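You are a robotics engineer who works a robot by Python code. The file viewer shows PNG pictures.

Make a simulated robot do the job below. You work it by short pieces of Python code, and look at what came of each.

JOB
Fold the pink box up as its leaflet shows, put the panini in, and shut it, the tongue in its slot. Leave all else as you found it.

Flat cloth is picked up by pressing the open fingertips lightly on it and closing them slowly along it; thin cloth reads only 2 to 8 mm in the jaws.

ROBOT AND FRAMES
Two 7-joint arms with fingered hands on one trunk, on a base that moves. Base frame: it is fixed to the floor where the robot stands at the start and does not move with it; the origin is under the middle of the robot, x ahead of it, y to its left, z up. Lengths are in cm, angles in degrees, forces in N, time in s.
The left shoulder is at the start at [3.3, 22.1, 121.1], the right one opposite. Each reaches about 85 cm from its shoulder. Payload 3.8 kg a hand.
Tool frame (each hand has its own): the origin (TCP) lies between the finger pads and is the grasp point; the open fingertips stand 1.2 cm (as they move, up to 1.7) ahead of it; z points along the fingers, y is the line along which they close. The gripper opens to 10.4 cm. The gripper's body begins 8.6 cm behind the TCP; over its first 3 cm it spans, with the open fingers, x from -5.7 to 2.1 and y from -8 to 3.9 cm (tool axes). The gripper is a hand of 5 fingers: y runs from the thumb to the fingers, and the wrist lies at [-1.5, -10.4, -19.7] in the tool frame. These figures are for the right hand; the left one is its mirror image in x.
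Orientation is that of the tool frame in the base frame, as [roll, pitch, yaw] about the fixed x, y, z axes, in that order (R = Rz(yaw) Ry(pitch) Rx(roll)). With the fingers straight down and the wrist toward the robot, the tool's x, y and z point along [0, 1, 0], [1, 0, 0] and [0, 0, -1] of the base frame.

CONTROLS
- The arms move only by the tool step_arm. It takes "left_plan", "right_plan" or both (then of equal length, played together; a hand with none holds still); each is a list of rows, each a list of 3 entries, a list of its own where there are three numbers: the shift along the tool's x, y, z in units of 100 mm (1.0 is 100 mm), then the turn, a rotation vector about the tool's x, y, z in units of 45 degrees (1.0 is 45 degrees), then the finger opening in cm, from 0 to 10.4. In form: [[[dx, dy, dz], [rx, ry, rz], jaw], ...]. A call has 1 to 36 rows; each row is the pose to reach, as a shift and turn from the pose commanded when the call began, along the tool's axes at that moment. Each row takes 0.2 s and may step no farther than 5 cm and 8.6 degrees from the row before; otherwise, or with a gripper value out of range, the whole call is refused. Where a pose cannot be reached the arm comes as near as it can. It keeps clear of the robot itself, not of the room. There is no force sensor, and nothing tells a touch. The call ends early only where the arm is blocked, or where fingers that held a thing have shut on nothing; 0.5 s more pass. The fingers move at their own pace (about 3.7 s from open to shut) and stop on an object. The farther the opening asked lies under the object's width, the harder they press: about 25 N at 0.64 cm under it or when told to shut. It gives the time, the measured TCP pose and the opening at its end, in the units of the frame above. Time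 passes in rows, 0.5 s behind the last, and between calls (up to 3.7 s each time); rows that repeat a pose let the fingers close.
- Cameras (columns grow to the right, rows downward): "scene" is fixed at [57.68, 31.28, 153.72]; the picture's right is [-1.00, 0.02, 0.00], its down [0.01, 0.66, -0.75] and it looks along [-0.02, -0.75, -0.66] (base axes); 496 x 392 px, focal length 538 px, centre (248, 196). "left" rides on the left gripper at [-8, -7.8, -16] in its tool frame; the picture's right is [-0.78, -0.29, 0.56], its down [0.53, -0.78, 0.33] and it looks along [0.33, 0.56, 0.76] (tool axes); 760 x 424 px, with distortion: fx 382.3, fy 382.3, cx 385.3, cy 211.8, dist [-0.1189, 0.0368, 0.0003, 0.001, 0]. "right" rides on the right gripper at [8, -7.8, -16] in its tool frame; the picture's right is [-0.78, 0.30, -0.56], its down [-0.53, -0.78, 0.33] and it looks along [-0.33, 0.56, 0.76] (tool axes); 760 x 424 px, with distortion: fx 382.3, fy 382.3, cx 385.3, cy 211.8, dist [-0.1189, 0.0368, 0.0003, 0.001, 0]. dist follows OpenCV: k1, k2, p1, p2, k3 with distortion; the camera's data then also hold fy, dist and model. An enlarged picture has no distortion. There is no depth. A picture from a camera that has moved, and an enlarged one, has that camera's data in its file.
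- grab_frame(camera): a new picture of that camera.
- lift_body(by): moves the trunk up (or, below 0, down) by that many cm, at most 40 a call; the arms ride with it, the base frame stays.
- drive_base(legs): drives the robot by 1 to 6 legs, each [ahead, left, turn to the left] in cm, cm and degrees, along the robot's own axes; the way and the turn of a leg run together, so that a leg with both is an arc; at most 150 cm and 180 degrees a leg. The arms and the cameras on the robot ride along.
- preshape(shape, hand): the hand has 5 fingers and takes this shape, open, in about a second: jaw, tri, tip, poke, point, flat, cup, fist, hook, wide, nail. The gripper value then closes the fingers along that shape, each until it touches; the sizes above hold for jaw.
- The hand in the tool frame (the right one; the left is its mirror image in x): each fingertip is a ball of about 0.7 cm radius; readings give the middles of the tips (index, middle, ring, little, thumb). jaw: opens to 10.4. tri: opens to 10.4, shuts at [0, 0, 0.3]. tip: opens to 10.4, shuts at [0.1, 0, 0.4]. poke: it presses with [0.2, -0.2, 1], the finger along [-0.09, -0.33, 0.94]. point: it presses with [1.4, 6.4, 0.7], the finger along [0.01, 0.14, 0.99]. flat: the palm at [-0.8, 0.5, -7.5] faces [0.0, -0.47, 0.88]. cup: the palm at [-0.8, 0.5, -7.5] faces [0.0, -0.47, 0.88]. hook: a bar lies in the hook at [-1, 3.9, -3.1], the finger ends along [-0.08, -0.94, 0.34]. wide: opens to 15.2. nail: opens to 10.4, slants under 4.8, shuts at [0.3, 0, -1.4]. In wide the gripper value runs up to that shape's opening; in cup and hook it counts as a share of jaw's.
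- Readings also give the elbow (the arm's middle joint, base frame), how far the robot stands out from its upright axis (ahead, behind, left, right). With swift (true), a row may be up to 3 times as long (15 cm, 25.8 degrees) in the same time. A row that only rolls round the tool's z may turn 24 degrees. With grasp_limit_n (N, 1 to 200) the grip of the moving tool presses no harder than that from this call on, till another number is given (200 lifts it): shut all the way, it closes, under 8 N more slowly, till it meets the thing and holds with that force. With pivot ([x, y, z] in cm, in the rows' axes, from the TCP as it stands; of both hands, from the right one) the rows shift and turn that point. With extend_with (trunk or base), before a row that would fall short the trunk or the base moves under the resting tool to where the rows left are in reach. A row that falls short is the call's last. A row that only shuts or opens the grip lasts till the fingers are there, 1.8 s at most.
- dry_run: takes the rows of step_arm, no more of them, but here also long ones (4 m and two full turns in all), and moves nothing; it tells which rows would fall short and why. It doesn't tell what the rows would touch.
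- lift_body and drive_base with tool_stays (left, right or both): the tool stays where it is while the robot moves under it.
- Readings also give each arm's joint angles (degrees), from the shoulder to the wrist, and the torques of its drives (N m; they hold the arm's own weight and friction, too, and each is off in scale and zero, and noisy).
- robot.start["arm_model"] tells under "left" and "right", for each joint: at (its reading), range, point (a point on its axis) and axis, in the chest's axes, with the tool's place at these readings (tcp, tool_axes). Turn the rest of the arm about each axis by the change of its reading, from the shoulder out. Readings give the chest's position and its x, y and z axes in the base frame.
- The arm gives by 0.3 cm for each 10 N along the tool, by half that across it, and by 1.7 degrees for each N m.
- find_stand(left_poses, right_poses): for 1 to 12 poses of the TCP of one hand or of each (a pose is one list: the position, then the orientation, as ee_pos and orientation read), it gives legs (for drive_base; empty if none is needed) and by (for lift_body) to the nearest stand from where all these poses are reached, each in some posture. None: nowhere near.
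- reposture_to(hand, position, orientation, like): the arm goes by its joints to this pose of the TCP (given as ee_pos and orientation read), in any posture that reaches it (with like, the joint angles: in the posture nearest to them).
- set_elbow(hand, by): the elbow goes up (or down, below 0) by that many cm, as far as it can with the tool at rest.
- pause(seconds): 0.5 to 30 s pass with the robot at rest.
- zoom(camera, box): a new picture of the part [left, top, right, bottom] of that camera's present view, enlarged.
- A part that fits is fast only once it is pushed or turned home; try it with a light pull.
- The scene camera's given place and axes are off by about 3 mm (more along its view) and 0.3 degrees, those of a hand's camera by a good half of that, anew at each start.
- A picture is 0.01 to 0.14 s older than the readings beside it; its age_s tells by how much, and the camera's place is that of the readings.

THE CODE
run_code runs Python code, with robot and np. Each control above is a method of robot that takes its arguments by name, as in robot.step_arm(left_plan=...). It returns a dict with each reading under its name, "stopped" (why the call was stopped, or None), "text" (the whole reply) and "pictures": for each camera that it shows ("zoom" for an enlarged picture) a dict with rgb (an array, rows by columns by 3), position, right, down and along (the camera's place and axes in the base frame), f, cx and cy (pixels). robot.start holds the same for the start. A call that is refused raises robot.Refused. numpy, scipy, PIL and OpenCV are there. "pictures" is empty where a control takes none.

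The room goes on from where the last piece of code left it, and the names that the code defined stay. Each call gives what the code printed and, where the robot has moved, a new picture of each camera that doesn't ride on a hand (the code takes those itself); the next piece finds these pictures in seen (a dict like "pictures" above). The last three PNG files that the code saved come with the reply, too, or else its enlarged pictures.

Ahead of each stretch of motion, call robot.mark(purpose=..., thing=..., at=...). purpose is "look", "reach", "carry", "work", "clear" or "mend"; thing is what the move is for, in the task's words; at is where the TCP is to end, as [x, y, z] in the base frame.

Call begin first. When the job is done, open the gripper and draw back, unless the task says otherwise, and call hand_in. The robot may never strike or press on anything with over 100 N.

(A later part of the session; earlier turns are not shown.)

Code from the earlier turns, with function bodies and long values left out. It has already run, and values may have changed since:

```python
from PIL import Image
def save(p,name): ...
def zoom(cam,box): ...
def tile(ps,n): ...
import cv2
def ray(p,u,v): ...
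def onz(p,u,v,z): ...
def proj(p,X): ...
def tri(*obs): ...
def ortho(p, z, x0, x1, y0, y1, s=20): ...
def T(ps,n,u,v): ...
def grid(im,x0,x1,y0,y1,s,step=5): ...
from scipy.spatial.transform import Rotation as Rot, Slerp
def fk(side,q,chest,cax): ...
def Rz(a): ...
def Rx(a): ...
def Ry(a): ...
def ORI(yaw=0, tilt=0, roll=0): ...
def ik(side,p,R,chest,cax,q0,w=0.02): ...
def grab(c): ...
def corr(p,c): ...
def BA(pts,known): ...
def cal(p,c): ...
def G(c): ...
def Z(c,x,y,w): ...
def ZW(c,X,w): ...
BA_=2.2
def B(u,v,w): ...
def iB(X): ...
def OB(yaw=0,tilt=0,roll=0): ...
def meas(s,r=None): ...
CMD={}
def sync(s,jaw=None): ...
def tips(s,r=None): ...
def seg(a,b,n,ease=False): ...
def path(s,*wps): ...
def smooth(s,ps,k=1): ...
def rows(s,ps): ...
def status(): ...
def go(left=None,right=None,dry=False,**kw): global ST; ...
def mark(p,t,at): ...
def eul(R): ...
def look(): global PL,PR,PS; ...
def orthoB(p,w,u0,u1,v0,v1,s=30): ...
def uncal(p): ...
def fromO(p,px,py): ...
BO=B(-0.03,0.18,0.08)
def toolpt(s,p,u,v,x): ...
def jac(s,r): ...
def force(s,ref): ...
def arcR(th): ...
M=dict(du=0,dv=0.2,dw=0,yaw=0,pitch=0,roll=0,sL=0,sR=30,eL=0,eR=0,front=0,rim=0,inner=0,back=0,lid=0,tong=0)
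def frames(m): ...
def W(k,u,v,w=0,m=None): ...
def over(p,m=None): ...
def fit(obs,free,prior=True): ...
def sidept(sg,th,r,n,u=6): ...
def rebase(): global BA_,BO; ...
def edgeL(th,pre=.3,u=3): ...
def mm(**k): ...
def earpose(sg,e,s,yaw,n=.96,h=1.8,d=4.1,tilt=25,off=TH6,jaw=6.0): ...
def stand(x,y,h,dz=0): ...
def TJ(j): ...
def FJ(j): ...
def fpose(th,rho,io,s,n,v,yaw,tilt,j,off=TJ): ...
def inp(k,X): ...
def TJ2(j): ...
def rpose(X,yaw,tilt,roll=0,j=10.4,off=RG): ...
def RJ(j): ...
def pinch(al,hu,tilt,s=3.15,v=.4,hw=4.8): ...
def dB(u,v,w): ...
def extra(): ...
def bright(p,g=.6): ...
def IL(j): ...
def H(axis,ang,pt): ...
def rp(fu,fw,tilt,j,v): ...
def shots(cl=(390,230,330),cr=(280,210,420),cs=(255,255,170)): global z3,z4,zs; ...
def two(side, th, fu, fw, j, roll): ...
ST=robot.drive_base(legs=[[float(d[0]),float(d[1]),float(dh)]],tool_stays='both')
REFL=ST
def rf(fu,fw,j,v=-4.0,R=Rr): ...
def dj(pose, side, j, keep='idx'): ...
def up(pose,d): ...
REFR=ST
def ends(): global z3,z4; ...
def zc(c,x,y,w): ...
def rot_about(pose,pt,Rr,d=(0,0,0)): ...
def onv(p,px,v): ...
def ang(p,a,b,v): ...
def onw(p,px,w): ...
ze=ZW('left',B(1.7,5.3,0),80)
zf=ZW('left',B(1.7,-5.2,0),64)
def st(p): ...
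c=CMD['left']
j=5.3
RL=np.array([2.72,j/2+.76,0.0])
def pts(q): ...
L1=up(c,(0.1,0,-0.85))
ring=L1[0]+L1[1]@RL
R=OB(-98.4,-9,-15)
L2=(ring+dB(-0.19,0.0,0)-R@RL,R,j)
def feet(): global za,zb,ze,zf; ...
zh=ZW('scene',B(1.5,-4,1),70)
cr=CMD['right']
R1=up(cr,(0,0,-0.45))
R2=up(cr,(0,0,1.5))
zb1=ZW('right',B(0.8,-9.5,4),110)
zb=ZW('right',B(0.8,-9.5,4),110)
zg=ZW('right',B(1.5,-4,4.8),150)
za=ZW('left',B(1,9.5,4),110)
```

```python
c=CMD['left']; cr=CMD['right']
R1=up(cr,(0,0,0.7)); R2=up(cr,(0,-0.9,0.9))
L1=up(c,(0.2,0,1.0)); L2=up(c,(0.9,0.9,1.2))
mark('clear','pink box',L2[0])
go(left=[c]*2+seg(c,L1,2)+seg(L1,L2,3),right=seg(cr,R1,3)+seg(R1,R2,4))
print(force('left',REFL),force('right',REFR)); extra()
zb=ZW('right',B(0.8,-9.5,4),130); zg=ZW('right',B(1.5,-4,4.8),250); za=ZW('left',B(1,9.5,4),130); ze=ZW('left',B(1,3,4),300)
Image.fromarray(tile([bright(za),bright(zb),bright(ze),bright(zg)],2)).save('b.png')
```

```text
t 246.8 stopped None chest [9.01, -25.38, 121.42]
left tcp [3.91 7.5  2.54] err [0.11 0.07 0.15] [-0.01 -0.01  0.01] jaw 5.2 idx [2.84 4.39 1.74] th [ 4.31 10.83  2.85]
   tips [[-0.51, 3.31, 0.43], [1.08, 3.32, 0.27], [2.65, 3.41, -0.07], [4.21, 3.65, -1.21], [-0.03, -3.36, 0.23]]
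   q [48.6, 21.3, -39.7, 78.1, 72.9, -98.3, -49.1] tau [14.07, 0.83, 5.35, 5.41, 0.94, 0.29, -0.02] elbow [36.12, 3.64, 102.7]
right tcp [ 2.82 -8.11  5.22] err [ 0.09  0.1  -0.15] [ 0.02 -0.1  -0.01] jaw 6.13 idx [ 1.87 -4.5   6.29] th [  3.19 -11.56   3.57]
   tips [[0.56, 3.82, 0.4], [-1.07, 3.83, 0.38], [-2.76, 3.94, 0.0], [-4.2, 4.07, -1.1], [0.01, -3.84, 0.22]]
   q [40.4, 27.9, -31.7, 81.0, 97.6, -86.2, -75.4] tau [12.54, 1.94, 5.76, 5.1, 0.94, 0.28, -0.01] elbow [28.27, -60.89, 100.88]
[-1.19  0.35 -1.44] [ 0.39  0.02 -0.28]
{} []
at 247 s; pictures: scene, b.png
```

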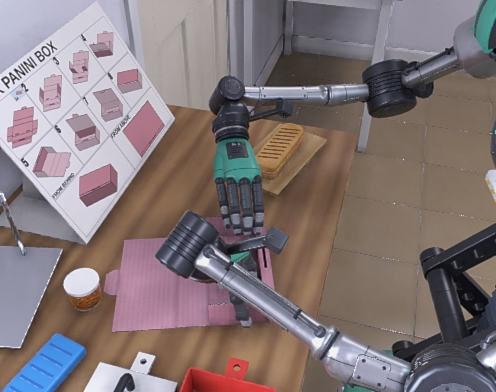

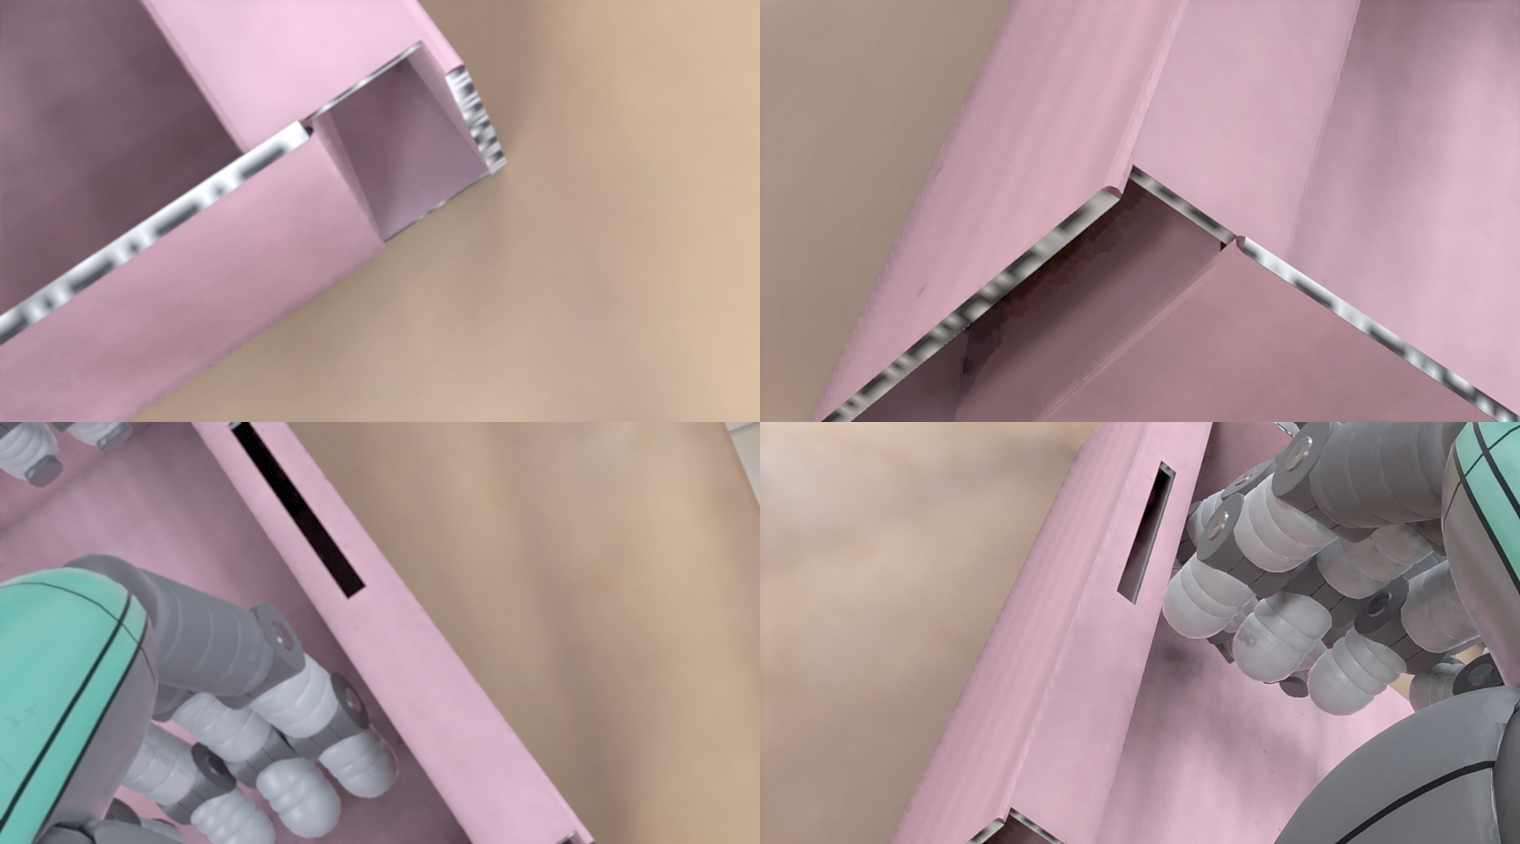

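```python
M.update(front=90,rim=90,inner=90,sL=90,sR=90)
zl=Z('scene',85,125,170); zs=Z('scene',200,270,220)
Image.fromarray(cv2.resize(tile([zl,zs],2),None,fx=1.6,fy=1.6,interpolation=cv2.INTER_CUBIC)).save('c.png')
def ontool(s,p,px,x):
    o,d=ray(p,*px); P,R=meas(s); o=R.T@(o-P); d=R.T@d; return (o+d*(x-o[0])/d[0]).round(2)
print('DIP',ontool('left',ze,(350,712-422),-1.35),'PIP',ontool('left',ze,(281,635-422),-1.45),'tip',ontool('left',ze,(362,762-422),-.55))
look()
```

```text
DIP [-1.35  3.67 -1.18] PIP [-1.45  4.61 -3.25] tip [-0.55  3.47  0.3 ]
at 247 s; pictures: c.png, a.png
```

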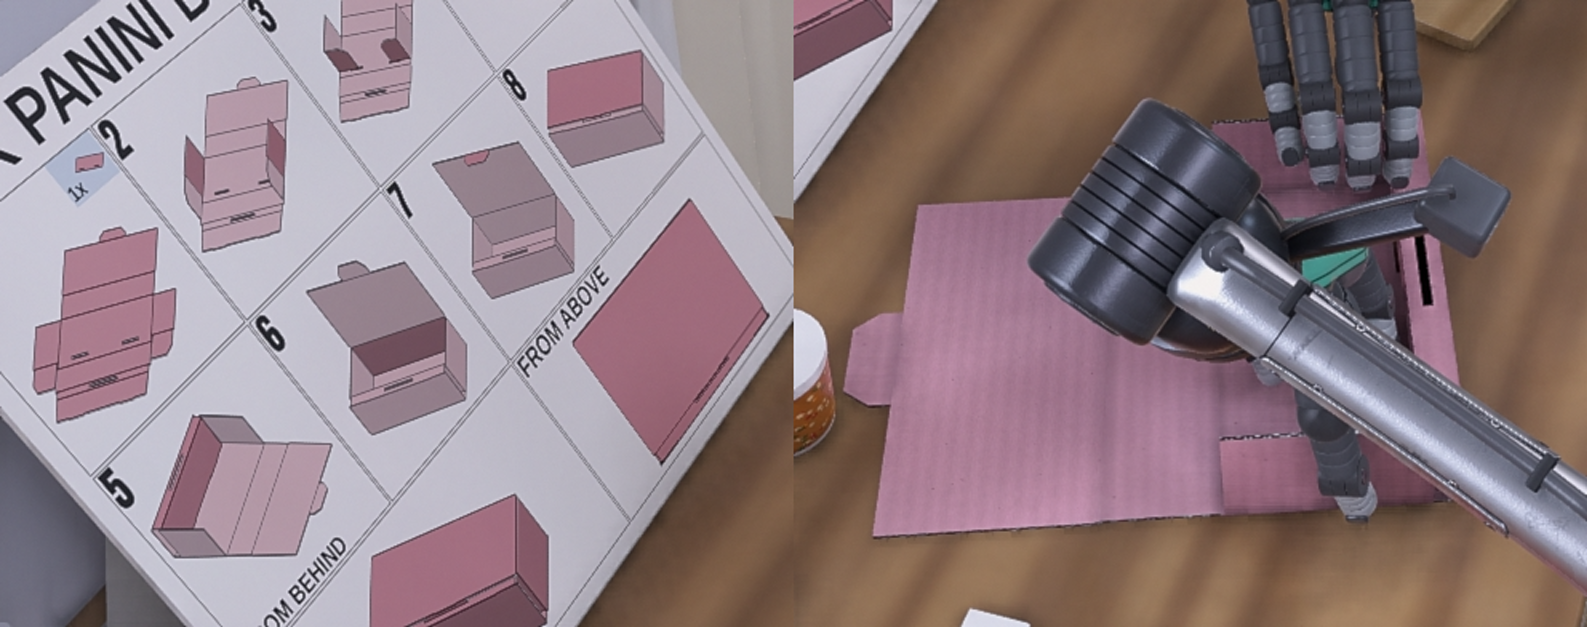

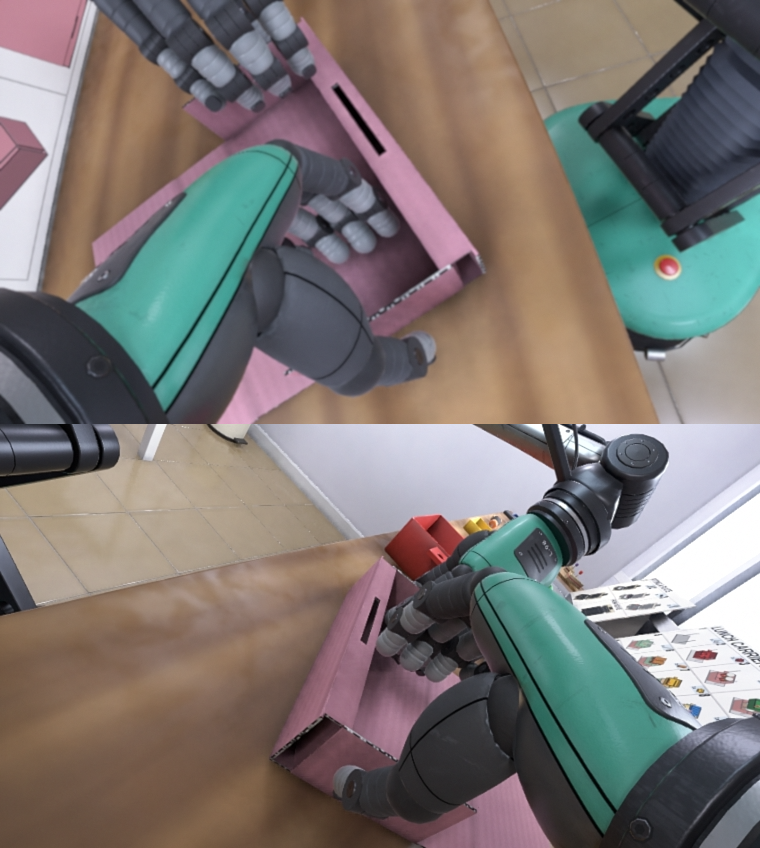

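```python
k=1.6
fit([('lid',(25.08,9.77),zs,(874/k-496,536/k)),('lid',(25.08,-9.77),zs,(918/k-496,206/k)),('sL',(10.25,14.53),zs,(1220/k-496,438/k)),
     ('front',(0,9.72),za,(490,171)),('front',(-4.85,9.72),za,(447,78)),('sL',(1.27,14.53),za,(300,122)),
     ('front',(-4.85,-9.72),zb,(1122-760,197)),('sR',(1.27,-14.53),zb,(1244-760,238)),('front',(0,-9.72),PR,(275,757-424)),('sR',(10.25,-14.53),zs,(1212/k-496,123/k))],['du','dv','yaw','sL','sR'])
rebase()
print([ (j['range']) for j in robot.start['arm_model']['right']['joints']] if 'joints' in robot.start['arm_model']['right'] else robot.start['arm_model']['right'])
```

```text
{'du': -0.01, 'dv': -0.56, 'yaw': 1.02, 'sL': 91.7, 'sR': 90.55} res [0.11 0.04 0.02 0.2  0.11 0.02 0.05 0.06 0.29 0.08]
[ 52.81 -28.05  85.18] 3.0102056023603545
{'at': [20.72, 144.23, -47.16, 140.85, 79.78, -6.47, 43.97], 'range': [[-66.0, 170.0], [-23.0, 147.0], [-147.0, 147.0], [2.0, 144.0], [-164.0, 164.0], [-115.0, 115.0], [-172.0, 172.0]], 'point': [[3.98, -15.2, 0.03], [3.98, -22.1, 0.03], [1.46, -27.22, 6.68], [-2.08, -40.93, 21.71], [6.75, -42.57, 15.52], [22.81, -40.84, 0.14], [26.45, -40.84, -3.97]], 'axis': [[0.0, -1.0, 0.0001], [-0.9353, 0.0, -0.3539], [-0.2871, -0.5845, 0.7589], [0.5452, 0.5517, 0.6312], [0.7199, 0.0777, -0.6897], [0.5194, -0.7194, 0.4611], [0.6634, -0.0006, -0.7482]], 'slides': [False, False, False, False, False, False, False], 'tcp': [34.79, -39.35, -18.69], 'tool_axes': [[0.0001, 1.0, -0.0006], [0.9968, -0.0001, 0.0796], [0.0796, -0.0006, -0.9968]]}
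at 247 s; pictures: none, as the robot has not moved
```

```python
ch=np.array(ST['chest position']); cax=np.array(ST['chest axes'])
def fpose(u,v,w,t,j,yaw=0,roll=0):
    R=OB(yaw,t,roll); return (B(u,v,w)-R@FJ(j),R,j)
def chk(side,q,dx=0,q0=None):
    q0=np.array([38.6,20,-49.6,105.9,20.1,-94.2,49.6]) if q0 is None else q0
    r=ik(side,q[0],q[1],ch+[dx,0,0],cax,q0); print(side,dx,r[0].round(0),'err %.2f margin %.0f'%r[1:3],r[3].round(0)); return r[0]
sv=(BO.copy(),BA_)
BO=np.array([48.8,-29,85.18]); BA_=-6
for dx in (0,6):
    chk('left',(B(.75,3.3,3.3),OB(0,5),2),dx)
    for a in [(25.3,-4.5,0.7,-25,4.5),(25.3,-4.5,0.7,-15,4.5),(20,-4.5,9,-25,4.5),(8.6,-4.5,9.2,-15,4.5),(26.3,1.1,1.2,6,3.5)]: chk('right',fpose(*a),dx)
BO,BA_=sv
```

```text
left 0 [ 20.  21. -50. 126.  -7. -92.  51.] err 0.00 margin 18 [24.  4. 95.]
right 0 [ 79.   7. -79.  41.  66. -75.  36.] err 0.00 margin 30 [ 40. -50. 114.]
right 0 [ 74.  16. -76.  60.  52. -72.  47.] err 0.00 margin 39 [ 38. -55. 112.]
right 0 [ 85.  21. -80.  70.  70. -85.  50.] err 0.01 margin 30 [ 39. -57. 117.]
right 0 [ 82.  37. -83. 112.  59. -87.  75.] err 0.00 margin 28 [ 35. -65. 116.]
right 0 [ 62.  13. -69.  71.  19. -67.  62.] err 0.00 margin 36 [ 36. -53. 106.]
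left 6 [  4.  15. -48. 134. -21. -93.  43.] err 0.00 margin 10 [22.  2. 92.]
right 6 [ 76.  21. -80.  69.  63. -79.  50.] err 0.01 margin 36 [ 44. -57. 113.]
right 6 [ 62.  24. -65.  82.  42. -81.  53.] err 0.00 margin 34 [ 41. -59. 107.]
right 6 [ 93.  31. -93.  89.  78. -80.  62.] err 0.00 margin 35 [ 43. -62. 120.]
right 6 [ 93.  42. -96. 125.  63. -84.  87.] err 0.00 margin 19 [ 40. -67. 120.]
right 6 [ 58.  20. -71.  88.  16. -74.  68.] err 0.00 margin 41 [ 40. -57. 105.]
at 247 s; pictures: none, as the robot has not moved
```

```python
Lg=(B(.75,3.2,3.3),OB(0,4),4.2)
c=CMD['left']; L1=up(c,(0,0,5.3)); L2=up(Lg,(0,0,4.7))
pl=smooth('left',seg(c,L1,4)+seg(L1,L2,14)+seg(L2,Lg,4),1)
sv=(BO.copy(),BA_); BO=np.array([48.8,-29,85.18]); BA_=-6
Rw=fpose(26.5,-4.5,6,-20,6); Lg2=(B(.75,3.2,3.3),OB(0,4),0)
BO,BA_=sv
cr=CMD['right']; R1=up(cr,(0.5,-1.0,4.5))
pr=smooth('right',seg(cr,R1,3)+seg(R1,Rw,19,True),1)
for a,b in list(zip(pl,pr))[1::2]: print(iB(a[0]+a[1]@TJ(a[2])).round(1),iB(a[0]+a[1]@IL(a[2])).round(1),iB(a[0]+a[1]@(FJ(a[2])+[2.7,0,-.4])).round(1),'|',iB(b[0]+b[1]@TJ(b[2])).round(1),iB(b[0]+b[1]@FJ(b[2])).round(1))
go(left=pl,right=pr,dry=True)
```

```text
[ 4.4 11.3  5.3] [2.7 4.7 4.3] [6.  4.3 3.8] | [  3.3 -11.9   6.6] [ 2.6 -4.6  9.5]
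[ 4.3 11.3  7.6] [2.8 4.6 6.6] [6.1 4.3 6.2] | [  3.7 -12.3   8.1] [ 3.5 -4.9 10.9]
[ 3.1 10.6  8. ] [3.1 4.  7. ] [6.4 4.3 6.7] | [  4.3 -12.3   8.1] [ 5.3 -4.9 10.5]
[1.9 9.7 8. ] [3.5 3.4 7. ] [6.6 4.5 6.9] | [  5.1 -12.2   8.1] [ 7.6 -5.1 10. ]
[0.8 8.6 7.9] [3.8 3.  7.1] [6.5 4.8 7.2] | [  6.2 -12.    8.2] [10.1 -5.4  9.3]
[-0.2  7.3  7.8] [4.  2.7 7.3] [6.2 5.2 7.5] | [  7.4 -11.5   8.4] [12.7 -5.9  8.6]
[-1.1  6.   7.7] [4.  2.6 7.5] [5.6 5.5 7.7] | [  8.8 -10.8   8.5] [15.2 -6.6  7.9]
[-1.7  4.6  7.6] [3.9 2.6 7.6] [4.7 5.8 8. ] | [ 10.3 -10.1   8.6] [17.3 -7.4  7.3]
[-2.1  3.4  7.2] [3.7 2.6 7.5] [3.7 5.9 7.9] | [11.9 -9.3  8.7] [19.1 -8.2  6.7]
[-2.1  3.2  5.1] [3.6 2.6 5.5] [3.6 5.9 5.9] | [13.3 -8.7  8.7] [20.5 -8.9  6.3]
[-2.1  3.2  2.8] [3.6 2.6 3.1] [3.6 5.9 3.5] | [14.4 -8.2  8.7] [21.4 -9.3  6. ]
every row is in reach
left fingertips at the last pose, as now bent (base frame): [[56.9, -25.2, 88.4], [56.7, -23.5, 88.5], [56.7, -21.9, 88.8], [56.7, -20.3, 90.0], [50.1, -25.0, 88.0]]
right fingertips at the last pose, as now bent (base frame): [[74.7, -35.4, 91.2], [74.5, -37.1, 91.2], [74.6, -38.7, 91.5], [75.0, -40.3, 92.6], [67.5, -35.3, 93.9]]
at 247 s; pictures: scene
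```

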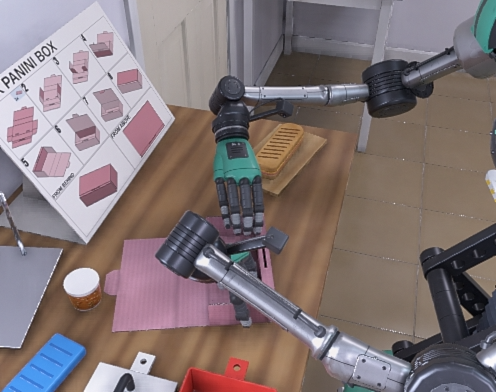

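```python
mark('reach','front wall of the pink box',Lg[0])
go(left=pl,right=pr)
REFL=ST
look()
```

```text
t 251.7 stopped None chest [9.01, -25.36, 121.42]
left tcp [0.77 3.   3.5 ] err [ 0.03 -0.19  0.2 ] [-0.2   0.09 -0.21] jaw 4.3 idx [3.57 2.34 3.28] th [-2.19  2.95  3.01]
   tips [[-0.65, 2.78, 0.41], [1.19, 2.76, 0.28], [2.65, 2.94, 0.03], [4.16, 3.04, -1.18], [-0.06, -2.99, 0.29]]
   q [27.2, 20.1, -50.4, 119.7, -4.3, -96.4, 58.1] tau [9.29, -0.59, 3.15, 5.99, -0.56, 0.48, -0.01] elbow [27.67, 3.57, 95.88]
right tcp [17.87 -8.51  7.73] err [-0.21  0.28  0.09] [-0.13 -0.29 -0.1 ] jaw 6.06 idx [21.29 -8.47  6.07] th [14.23 -7.91  8.82]
   tips [[0.58, 3.73, 0.43], [-1.07, 3.83, 0.38], [-2.65, 3.84, 0.02], [-4.29, 4.05, -1.2], [0.01, -3.84, 0.22]]
   q [69.2, 7.8, -49.9, 55.5, 38.0, -87.7, 35.3] tau [16.52, -0.62, 5.08, 5.05, -0.36, 0.46, 0.02] elbow [38.28, -51.2, 110.26]
at 252 s; pictures: scene, a.png
```

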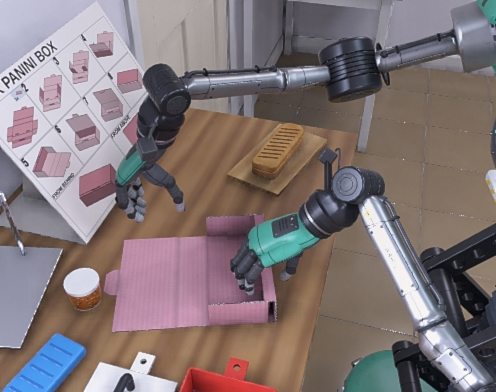

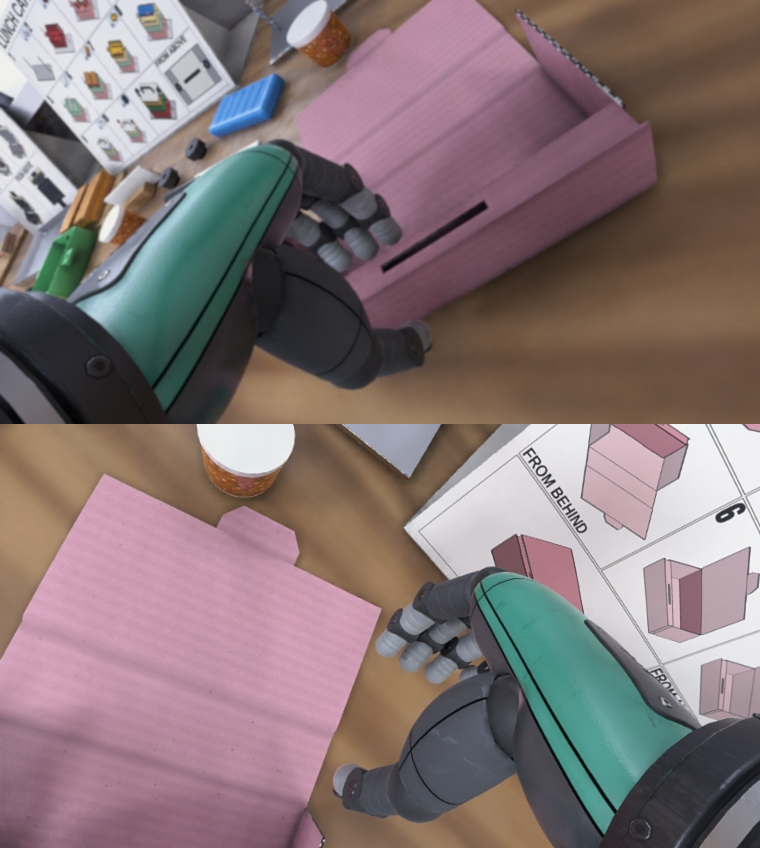

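```python
Lc=(Lg[0],Lg[1],0.8)
mark('reach','front wall of the pink box',Lc[0])
go(left=[Lc,Lc],grasp_limit_n=14)
zb=ZW('left',B(0.8,-3,4),380)
BO=np.array([48.8,-29,85.18]); BA_=-6
Lh=(Lg2[0],Lg2[1],0.8)
def pitch(pose,a): return rot_about(pose,B(-.09,0,-.18),Rot.from_rotvec(-np.radians(a)*dB(0,1,0)).as_matrix())
Lpz=pitch(Lh,7)
print(iB(Lpz[0]))
if ST['left_gripper_width']>1.2:
    mark('carry','pink box',Lpz[0])
    go(left=seg(Lc,Lpz,8,True))
    print(force('left',REFL))
look(); Image.fromarray(zb['rgb'].astype(np.uint8)).save('b.png')
```

```text
t 253.2 stopped None chest [9.01, -25.37, 121.42]
left tcp [0.78 3.12 3.44] err [ 0.03 -0.07  0.14] [-0.2   0.09 -0.21] jaw 1.27 idx [2.2  2.52 3.14] th [-0.61  3.03  3.03]
   tips [[-0.6, 1.4, 0.4], [1.02, 1.23, 0.3], [2.86, 1.09, 0.04], [4.22, 1.03, -1.18], [-0.1, -1.41, 0.32]]
   q [27.1, 20.2, -50.4, 119.9, -4.4, -96.4, 58.1] tau [9.6, -0.71, 3.77, 5.99, -0.4, 0.53, -0.07] elbow [27.61, 3.29, 95.56]
right tcp [17.86 -8.51  7.73] err [-0.22  0.28  0.09] [-0.03 -0.3   0.  ] jaw 6.06 idx [21.28 -8.46  6.07] th [14.22 -7.92  8.82]
   tips [[0.58, 3.73, 0.43], [-1.07, 3.83, 0.38], [-2.65, 3.84, 0.02], [-4.29, 4.05, -1.2], [0.01, -3.84, 0.22]]
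   q [69.1, 7.9, -50.0, 55.6, 38.0, -87.6, 35.3] tau [16.83, -0.56, 5.11, 4.87, -0.28, 0.35, -0.04] elbow [38.51, -51.33, 110.49]
[0.32 3.2  3.38]
t 255.1 stopped None chest [8.98, -25.38, 121.45]
left tcp [0.24 3.27 3.49] err [-0.07  0.08  0.11] [ 0.1  -0.01  0.1 ] jaw 1.23 idx [1.73 2.72 3.35] th [-1.08  3.17  2.91]
   tips [[-0.56, 1.44, 0.42], [1.02, 1.23, 0.3], [2.73, 1.04, 0.0], [4.22, 1.03, -1.18], [-0.1, -1.41, 0.32]]
   q [23.0, 26.9, -57.2, 128.7, -10.9, -89.8, 58.9] tau [5.17, 0.53, 1.4, 4.62, 0.15, 0.07, -0.13] elbow [25.53, 6.7, 95.9]
right tcp [22.84 -4.25  7.74] err [-0.24  0.28  0.1 ] [-0.03 -0.3   0.  ] jaw 6.06 idx [26.21 -3.67  6.08] th [19.15 -4.24  8.83]
   tips [[0.58, 3.73, 0.43], [-1.07, 3.83, 0.38], [-2.65, 3.84, 0.02], [-4.29, 4.05, -1.2], [0.01, -3.84, 0.22]]
   q [69.1, 7.8, -50.0, 55.5, 38.0, -87.6, 35.3] tau [16.63, -0.58, 5.23, 4.7, -0.3, 0.41, -0.02] elbow [38.84, -51.43, 110.01]
[1.68 0.12 5.35]
at 255 s; pictures: scene, a.png, b.png
```

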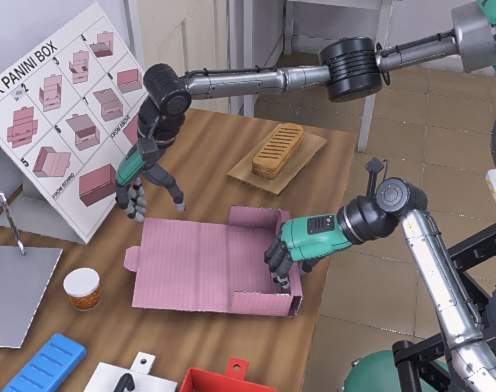

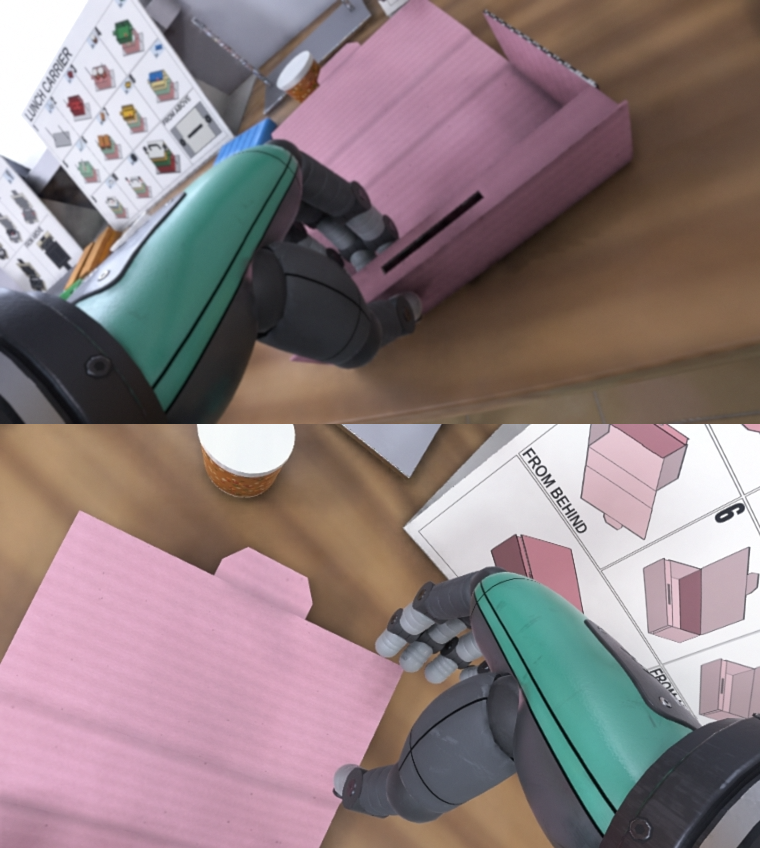

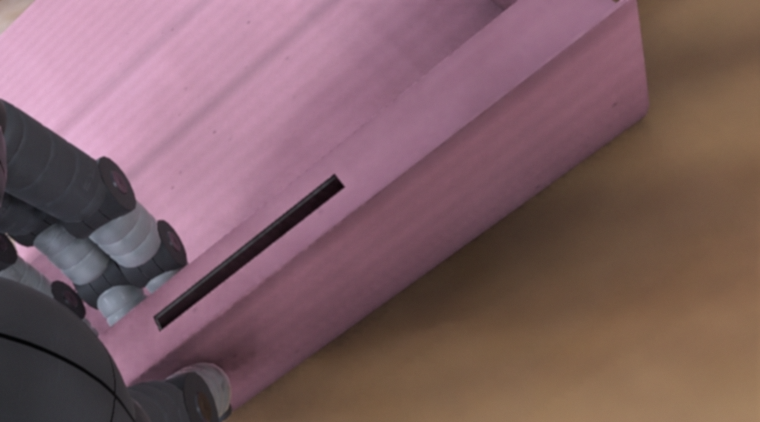

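```python
M.update(pitch=-7,back=0,lid=0)
fit([('lid',(25.08,9.77),PR,(79,511-424)),('lid',(25.08,9.77),PS,(133,307)),('lid',(25.08,-9.77),PS,(143.5,219)),('tong',(25.08,-2.75),PR,(305,618-424)),('tong',(25.08,2.75),PR,(216,575-424)),
     ('front',(0,-9.72,-.18),PL,(634,158)),('front',(-4.85,-9.72,-.18),PL,(628,101)),('sR',(10.25,-14.53),PL,(484,11)),('sL',(10.25,14.53),PS,(232,292)),('sR',(10.25,-14.53),PS,(231,206))],['du','dv','yaw','pitch','back','sR','sL'])
rebase()
print(iB(W('lid',25.08,-5)),iB(W('lid',25.08,9.77)),iB(tri([(PR,(79,511-424)),(PS,(133,307))])[0]) if False else '')
shots((480,150,400),(260,190,480),(215,262,200))
```

```text
{'du': 0.67, 'dv': 0.06, 'yaw': 7.69, 'pitch': -7.43, 'back': 2.11, 'sR': 88.89, 'sL': 92.1} res [0.09 0.21 0.21 0.11 0.06 0.04 0.22 0.05 0.27 0.09]
[ 49.47 -29.01  85.18] 1.69348815227265
[24.79 -5.    3.78] [24.79  9.77  3.78]
at 255 s; pictures: b.png, c.png
```

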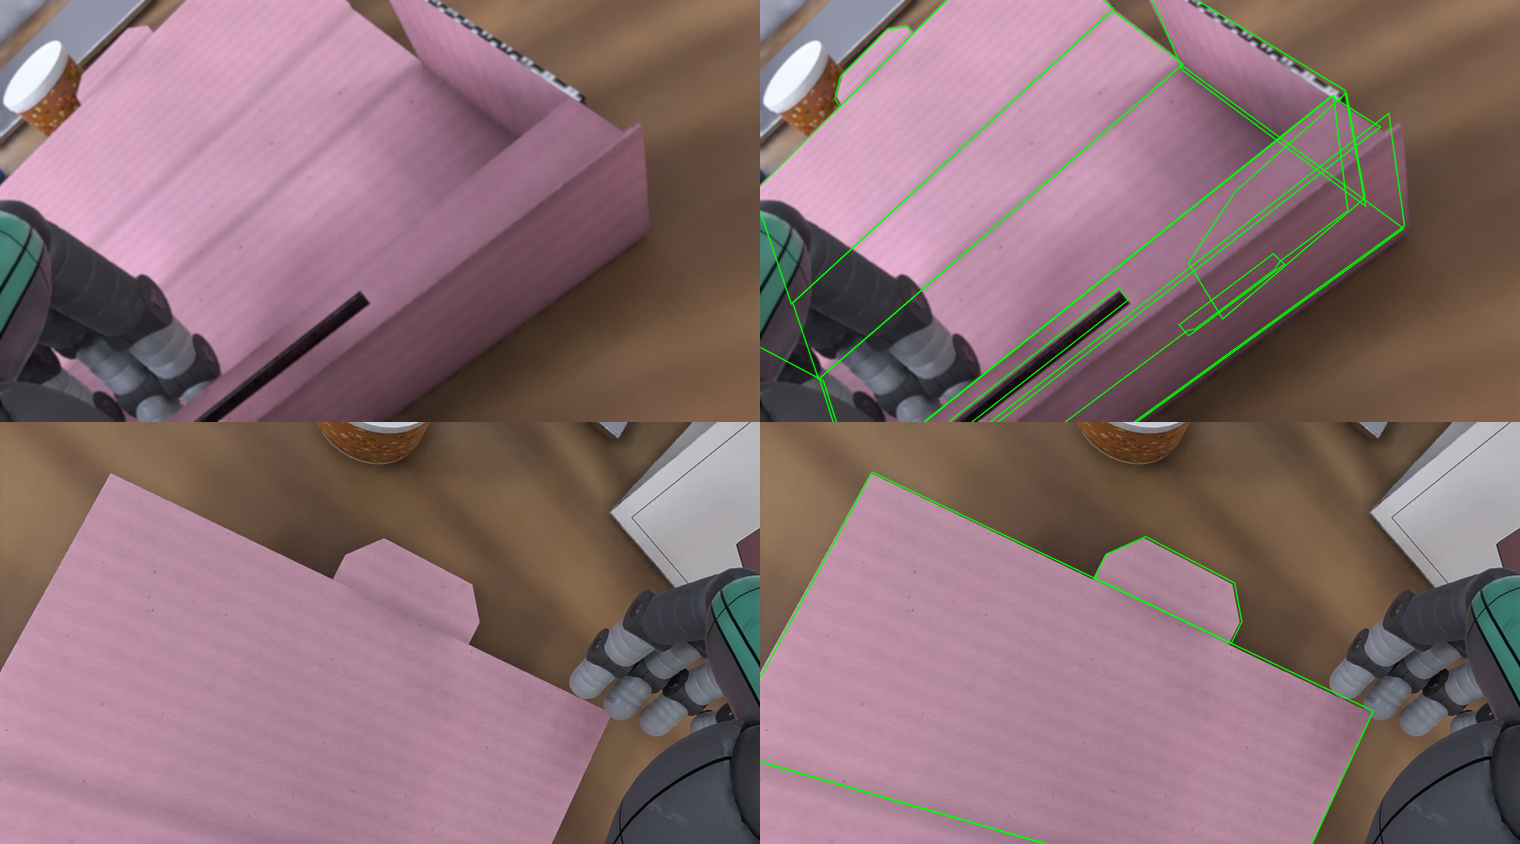

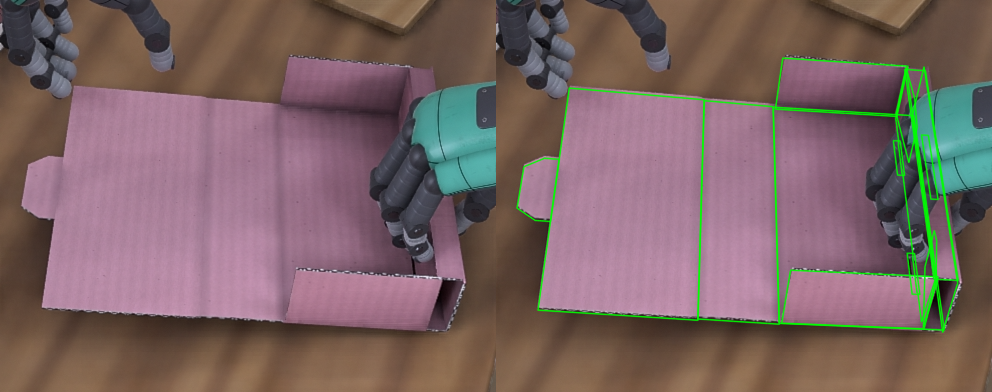

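```python
c=CMD['left']
L1=rot_about(c,B(0,0,0),Rz(-1),(0,0,0.45)); L2=rot_about(c,B(0,0,0),Rz(-6.5),(0,0,0.45)); L3=rot_about(c,B(0,0,0),Rz(-7),(0,0,0.1))
BA_-=7
R1=fpose(26.4,-4.8,3.2,-20,6)
mark('reach','lid of the pink box',R1[0])
go(left=seg(c,L1,1)+seg(L1,L2,3)+seg(L2,L3,1),right=seg(CMD['right'],R1,6,True))
print(force('left',REFL)); REFR=ST
look(); Image.fromarray(tile([over(PR),over(PL)],1)).save('b.png')
```

```text
t 256.7 stopped None chest [8.99, -25.38, 121.45]
left tcp [0.05 3.09 3.65] err [-0.04 -0.07  0.17] [0.24 0.15 0.1 ] jaw 1.27 idx [1.3  2.41 3.5 ] th [-1.29  3.29  3.12]
   tips [[-0.51, 1.28, 0.4], [1.1, 1.24, 0.35], [2.73, 1.04, 0.0], [4.22, 1.03, -1.18], [0.02, -1.43, 0.27]]
   q [23.6, 30.2, -55.8, 129.4, -5.1, -83.9, 54.3] tau [6.82, 1.19, 3.07, 5.02, -0.18, 0.23, -0.12] elbow [25.56, 8.21, 96.59]
right tcp [22.89 -4.46  4.77] err [-0.08  0.35 -0.07] [-0.01 -0.1  -0.09] jaw 6.05 idx [26.25 -3.88  3.1 ] th [19.21 -4.44  5.87]
   tips [[0.58, 3.73, 0.43], [-1.07, 3.83, 0.38], [-2.65, 3.84, 0.02], [-4.29, 4.05, -1.2], [0.01, -3.84, 0.22]]
   q [68.4, 5.8, -50.5, 49.9, 37.2, -83.1, 33.3] tau [17.15, -0.98, 4.76, 4.92, -0.34, 0.44, -0.03] elbow [38.66, -50.26, 110.27]
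[ 0.18 -0.59  3.38]
at 257 s; pictures: scene, a.png, b.png
```

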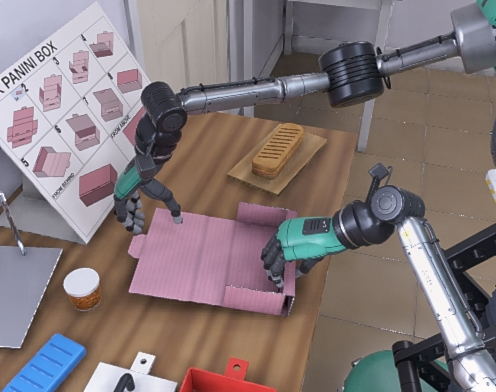

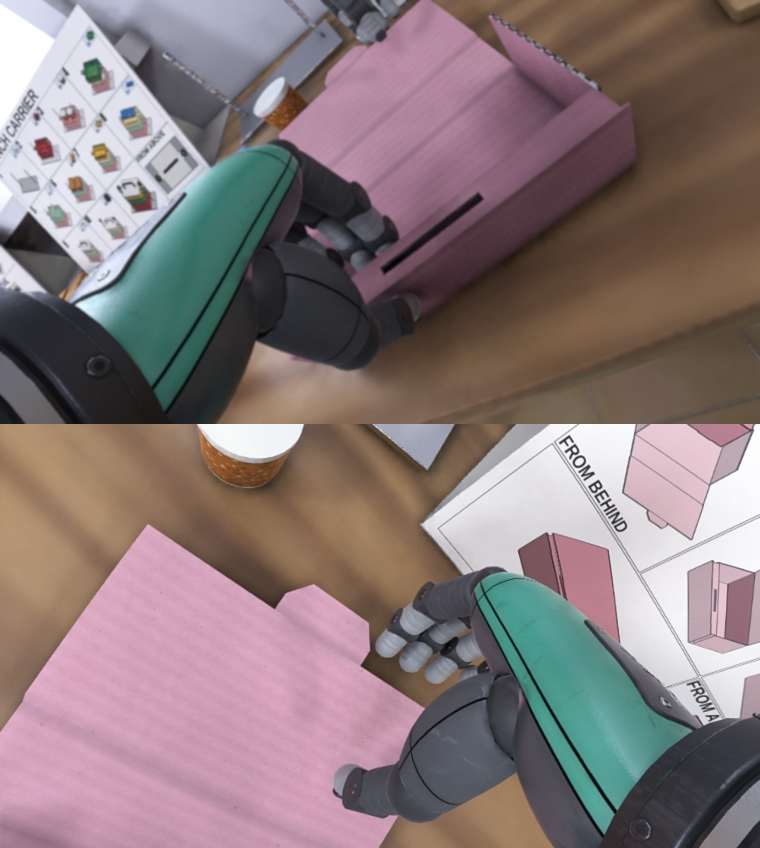

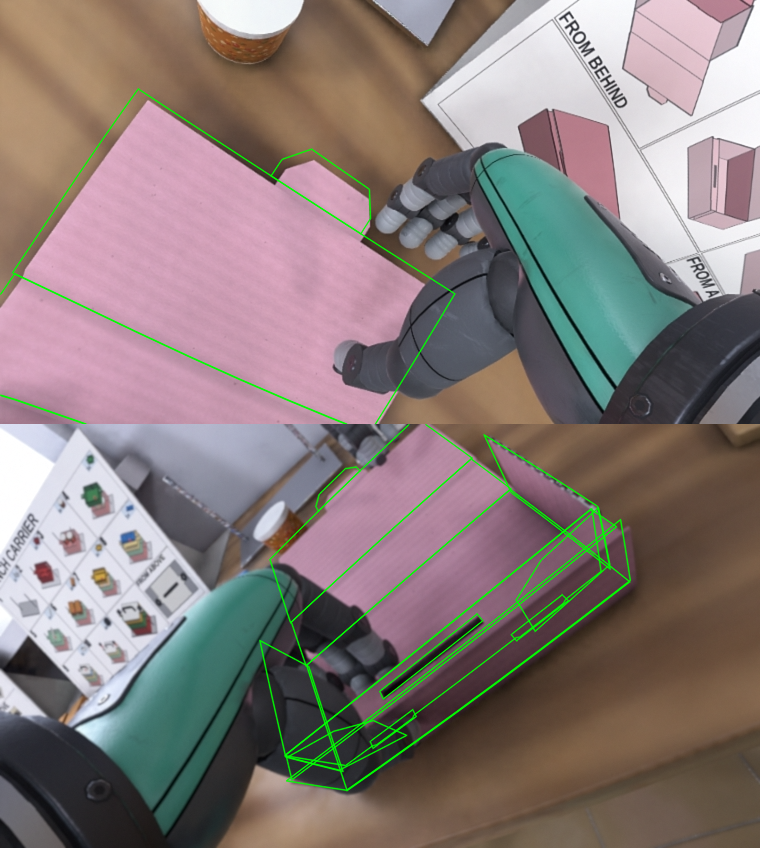

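```python
fit([('lid',(25.08,9.77),PR,(148,524-424)),('lid',(25.08,9.77),PS,(129,292)),('tong',(25.08,-2.75),PR,(361,665-424)),('tong',(25.08,2.75),PR,(275,608-424)),
     ('front',(0,-9.72,-.18),PL,(636,160)),('front',(-4.85,-9.72,-.18),PL,(630,103)),('sR',(10.25,-14.53),PL,(488,15)),('sL',(10.25,14.53),PS,(224.5,285.5)),('sR',(10.25,-14.53),PS,(239,202.5))],['du','dv','yaw','pitch','back','sR','sL'])
rebase()
E=iB(W('lid',25.08,-5,-.09)); print(E)
Rh=fpose(E[0]+1.03-2.1*.81,-5.0,E[2]-2.1,-20,6); Rm=fpose(25.6,-5.0,E[2]-1.7,-20,6)
print(iB(Rh[0]+Rh[1]@TJ(6)),iB(W('lid',17,-5)))
c=CMD['left']; Lu=up(pitch(c,M['pitch']-0.3),(0,0,-0.15))
mark('reach','lid of the pink box',Rh[0])
pr=smooth('right',seg(CMD['right'],Rm,2)+seg(Rm,Rh,3))
go(right=pr,left=[c]*5+seg(c,Lu,3))
print(force('left',REFL),force('right',REFR))
M.update(pitch=0,back=8,lid=4)
look(); Image.fromarray(tile([over(PR),over(PL)],1)).save('b.png')
```

```text
{'du': -0.2, 'dv': 0.01, 'yaw': -1.0, 'pitch': -5.98, 'back': 2.32, 'sR': 89.99, 'sL': 92.49} res [0.11 0.07 0.05 0.05 0.17 0.12 0.05 0.21 0.08]
[ 49.27 -28.98  85.18] -6.309608167980405
[24.88 -5.    3.11]
[17.14 -5.    3.67] [16.87 -5.    2.03]
t 258.8 stopped None chest [8.96, -25.37, 121.45]
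left tcp [0.68 3.23 3.52] err [0.07 0.07 0.25] [-0.02 -0.23 -0.04] jaw 1.28 idx [1.92 2.56 3.24] th [-0.71  3.41  3.13]
   tips [[-0.51, 1.28, 0.4], [1.1, 1.24, 0.35], [2.73, 1.04, 0.0], [4.22, 1.03, -1.18], [0.02, -1.43, 0.27]]
   q [25.8, 27.9, -52.9, 126.9, 2.9, -87.4, 51.4] tau [7.34, 0.51, 2.43, 3.65, -0.13, 0.13, -0.12] elbow [26.77, 7.35, 96.49]
right tcp [20.86 -4.78  2.64] err [ 0.07  0.21 -0.01] [-0.03 -0.3   0.31] jaw 6.05 idx [24.23 -4.18  0.98] th [17.17 -4.79  3.73]
   tips [[0.58, 3.73, 0.43], [-1.07, 3.83, 0.38], [-2.65, 3.84, 0.02], [-4.29, 4.05, -1.2], [0.01, -3.84, 0.22]]
   q [62.7, 10.2, -50.8, 59.8, 36.1, -84.3, 37.0] tau [16.34, -1.2, 5.41, 4.97, -0.25, 0.32, 0.0] elbow [36.82, -52.25, 107.29]
[-1.34  0.19  6.29] [ 0.64 -0.11  0.06]
at 259 s; pictures: scene, a.png, b.png
```

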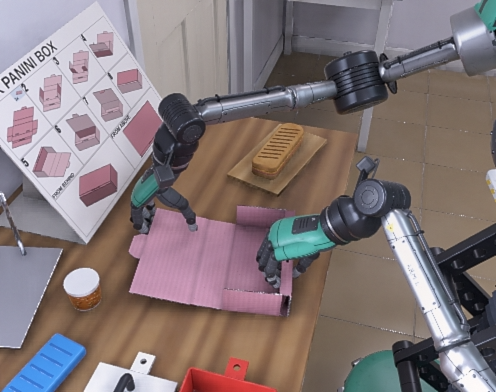

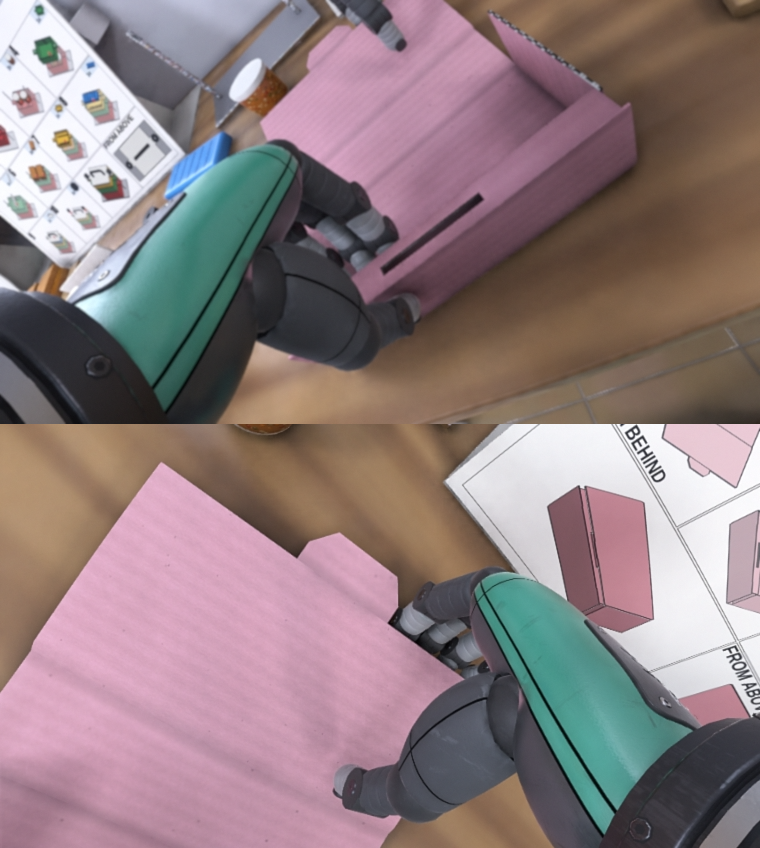

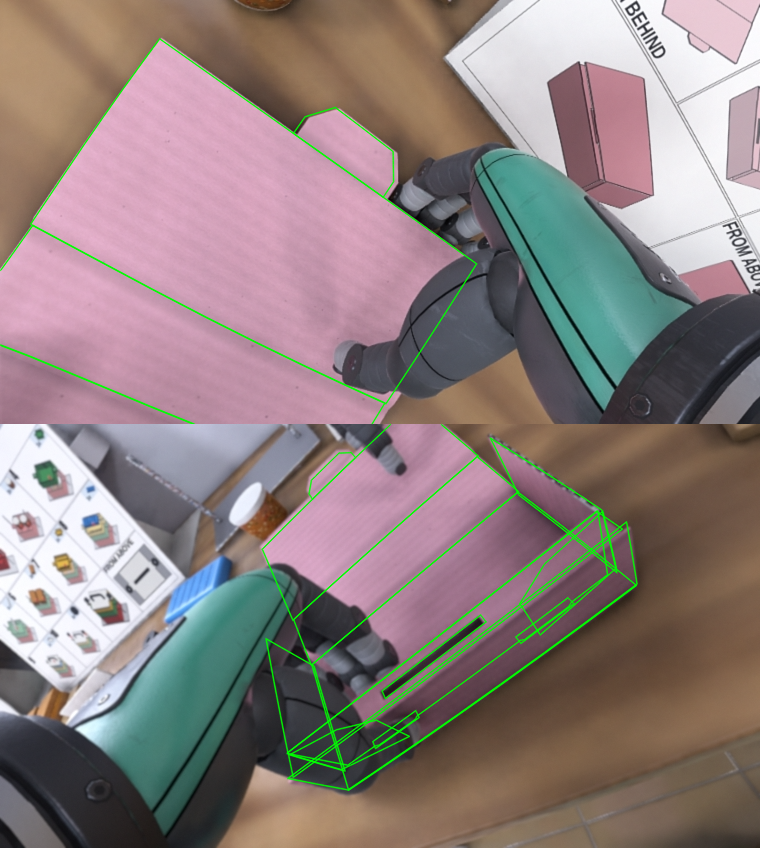

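```python
def ev(a): a=np.radians(a); return np.array([np.cos(a),np.sin(a)])
HB=np.array([10.42,-.09])
def ballB(b,phi,d,off=.85): l=b+phi; return HB+5.03*ev(b)+d*ev(l)+off*ev(l-90)
def phi_of(mb,d):
    p=0
    for _ in range(6): p=mb*d/(d+5.03*np.cos(np.radians(p)))
    return p
pr=[]
for b in (11,16,21,26,31):
    q=ballB(b,phi_of(b-2,9.63),9.63,0)+np.array([-.66,-1.6]); pr.append(fpose(q[0],-5,q[1],-20,6)); print(b,q.round(2))
bs=np.linspace(37,91,10)
for i,b in enumerate(bs):
    d=7.8-3.3*(i+1)/10; ph=phi_of(min(b-2,60),d)+3*(i/9); q=ballB(b,ph,d); pr.append(fpose(q[0],-5,q[1],-20+.8*(i+1),6)); print(b,round(ph),q.round(2))
mark('work','back wall of the pink box',pr[-1][0])
go(right=smooth('right',pr))
print(force('left',REFL),force('right',REFR))
M.update(back=90,lid=32)
look(); Image.fromarray(tile([over(PR),over(PL)],1)).save('b.png')
```

```text
11 [23.91  2.07]
16 [23.31  3.8 ]
21 [22.48  5.44]
26 [21.44  6.96]
31 [20.21  8.32]
37.0 22 [19.06  8.86]
43.0 25 [17.52  9.66]
49.0 29 [15.95 10.2 ]
55.0 33 [14.39 10.48]
61.0 37 [12.87 10.52]
67.0 37 [11.82 10.39]
73.0 36 [10.9  10.19]
79.0 35 [10.03  9.9 ]
85.0 35 [9.22 9.54]
91.0 34 [8.48 9.13]
t 262.3 stopped None chest [8.96, -25.39, 121.43]
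left tcp [0.65 3.2  3.49] err [0.04 0.05 0.22] [-0.   -0.14 -0.04] jaw 1.37 idx [1.81 2.4  3.11] th [-0.81  3.46  3.14]
   tips [[-0.66, 1.2, 0.49], [1.1, 1.24, 0.35], [2.69, 1.1, -0.04], [4.22, 1.03, -1.18], [0.09, -1.51, 0.22]]
   q [25.9, 27.8, -52.9, 126.9, 3.0, -87.5, 51.4] tau [7.78, 1.04, 2.79, 3.85, -0.22, 0.19, -0.1] elbow [26.77, 7.35, 96.49]
right tcp [ 4.81 -4.67 10.31] err [-0.04  0.34  0.03] [ 0.29 -0.13 -0.19] jaw 6.03 idx [ 8.3  -4.18  9.24] th [ 1.05 -4.66 10.81]
   tips [[0.49, 3.63, 0.33], [-1.09, 3.71, 0.43], [-2.65, 3.84, 0.02], [-4.29, 4.05, -1.2], [0.0, -3.79, 0.29]]
   q [50.3, 27.7, -51.0, 115.8, 34.1, -105.6, 60.6] tau [10.38, -0.47, 5.5, 3.48, 0.09, 0.01, -0.05] elbow [31.12, -60.78, 103.7]
[-1.63 -0.08  5.65] [0.48 0.48 7.02]
at 262 s; pictures: scene, a.png, b.png
```

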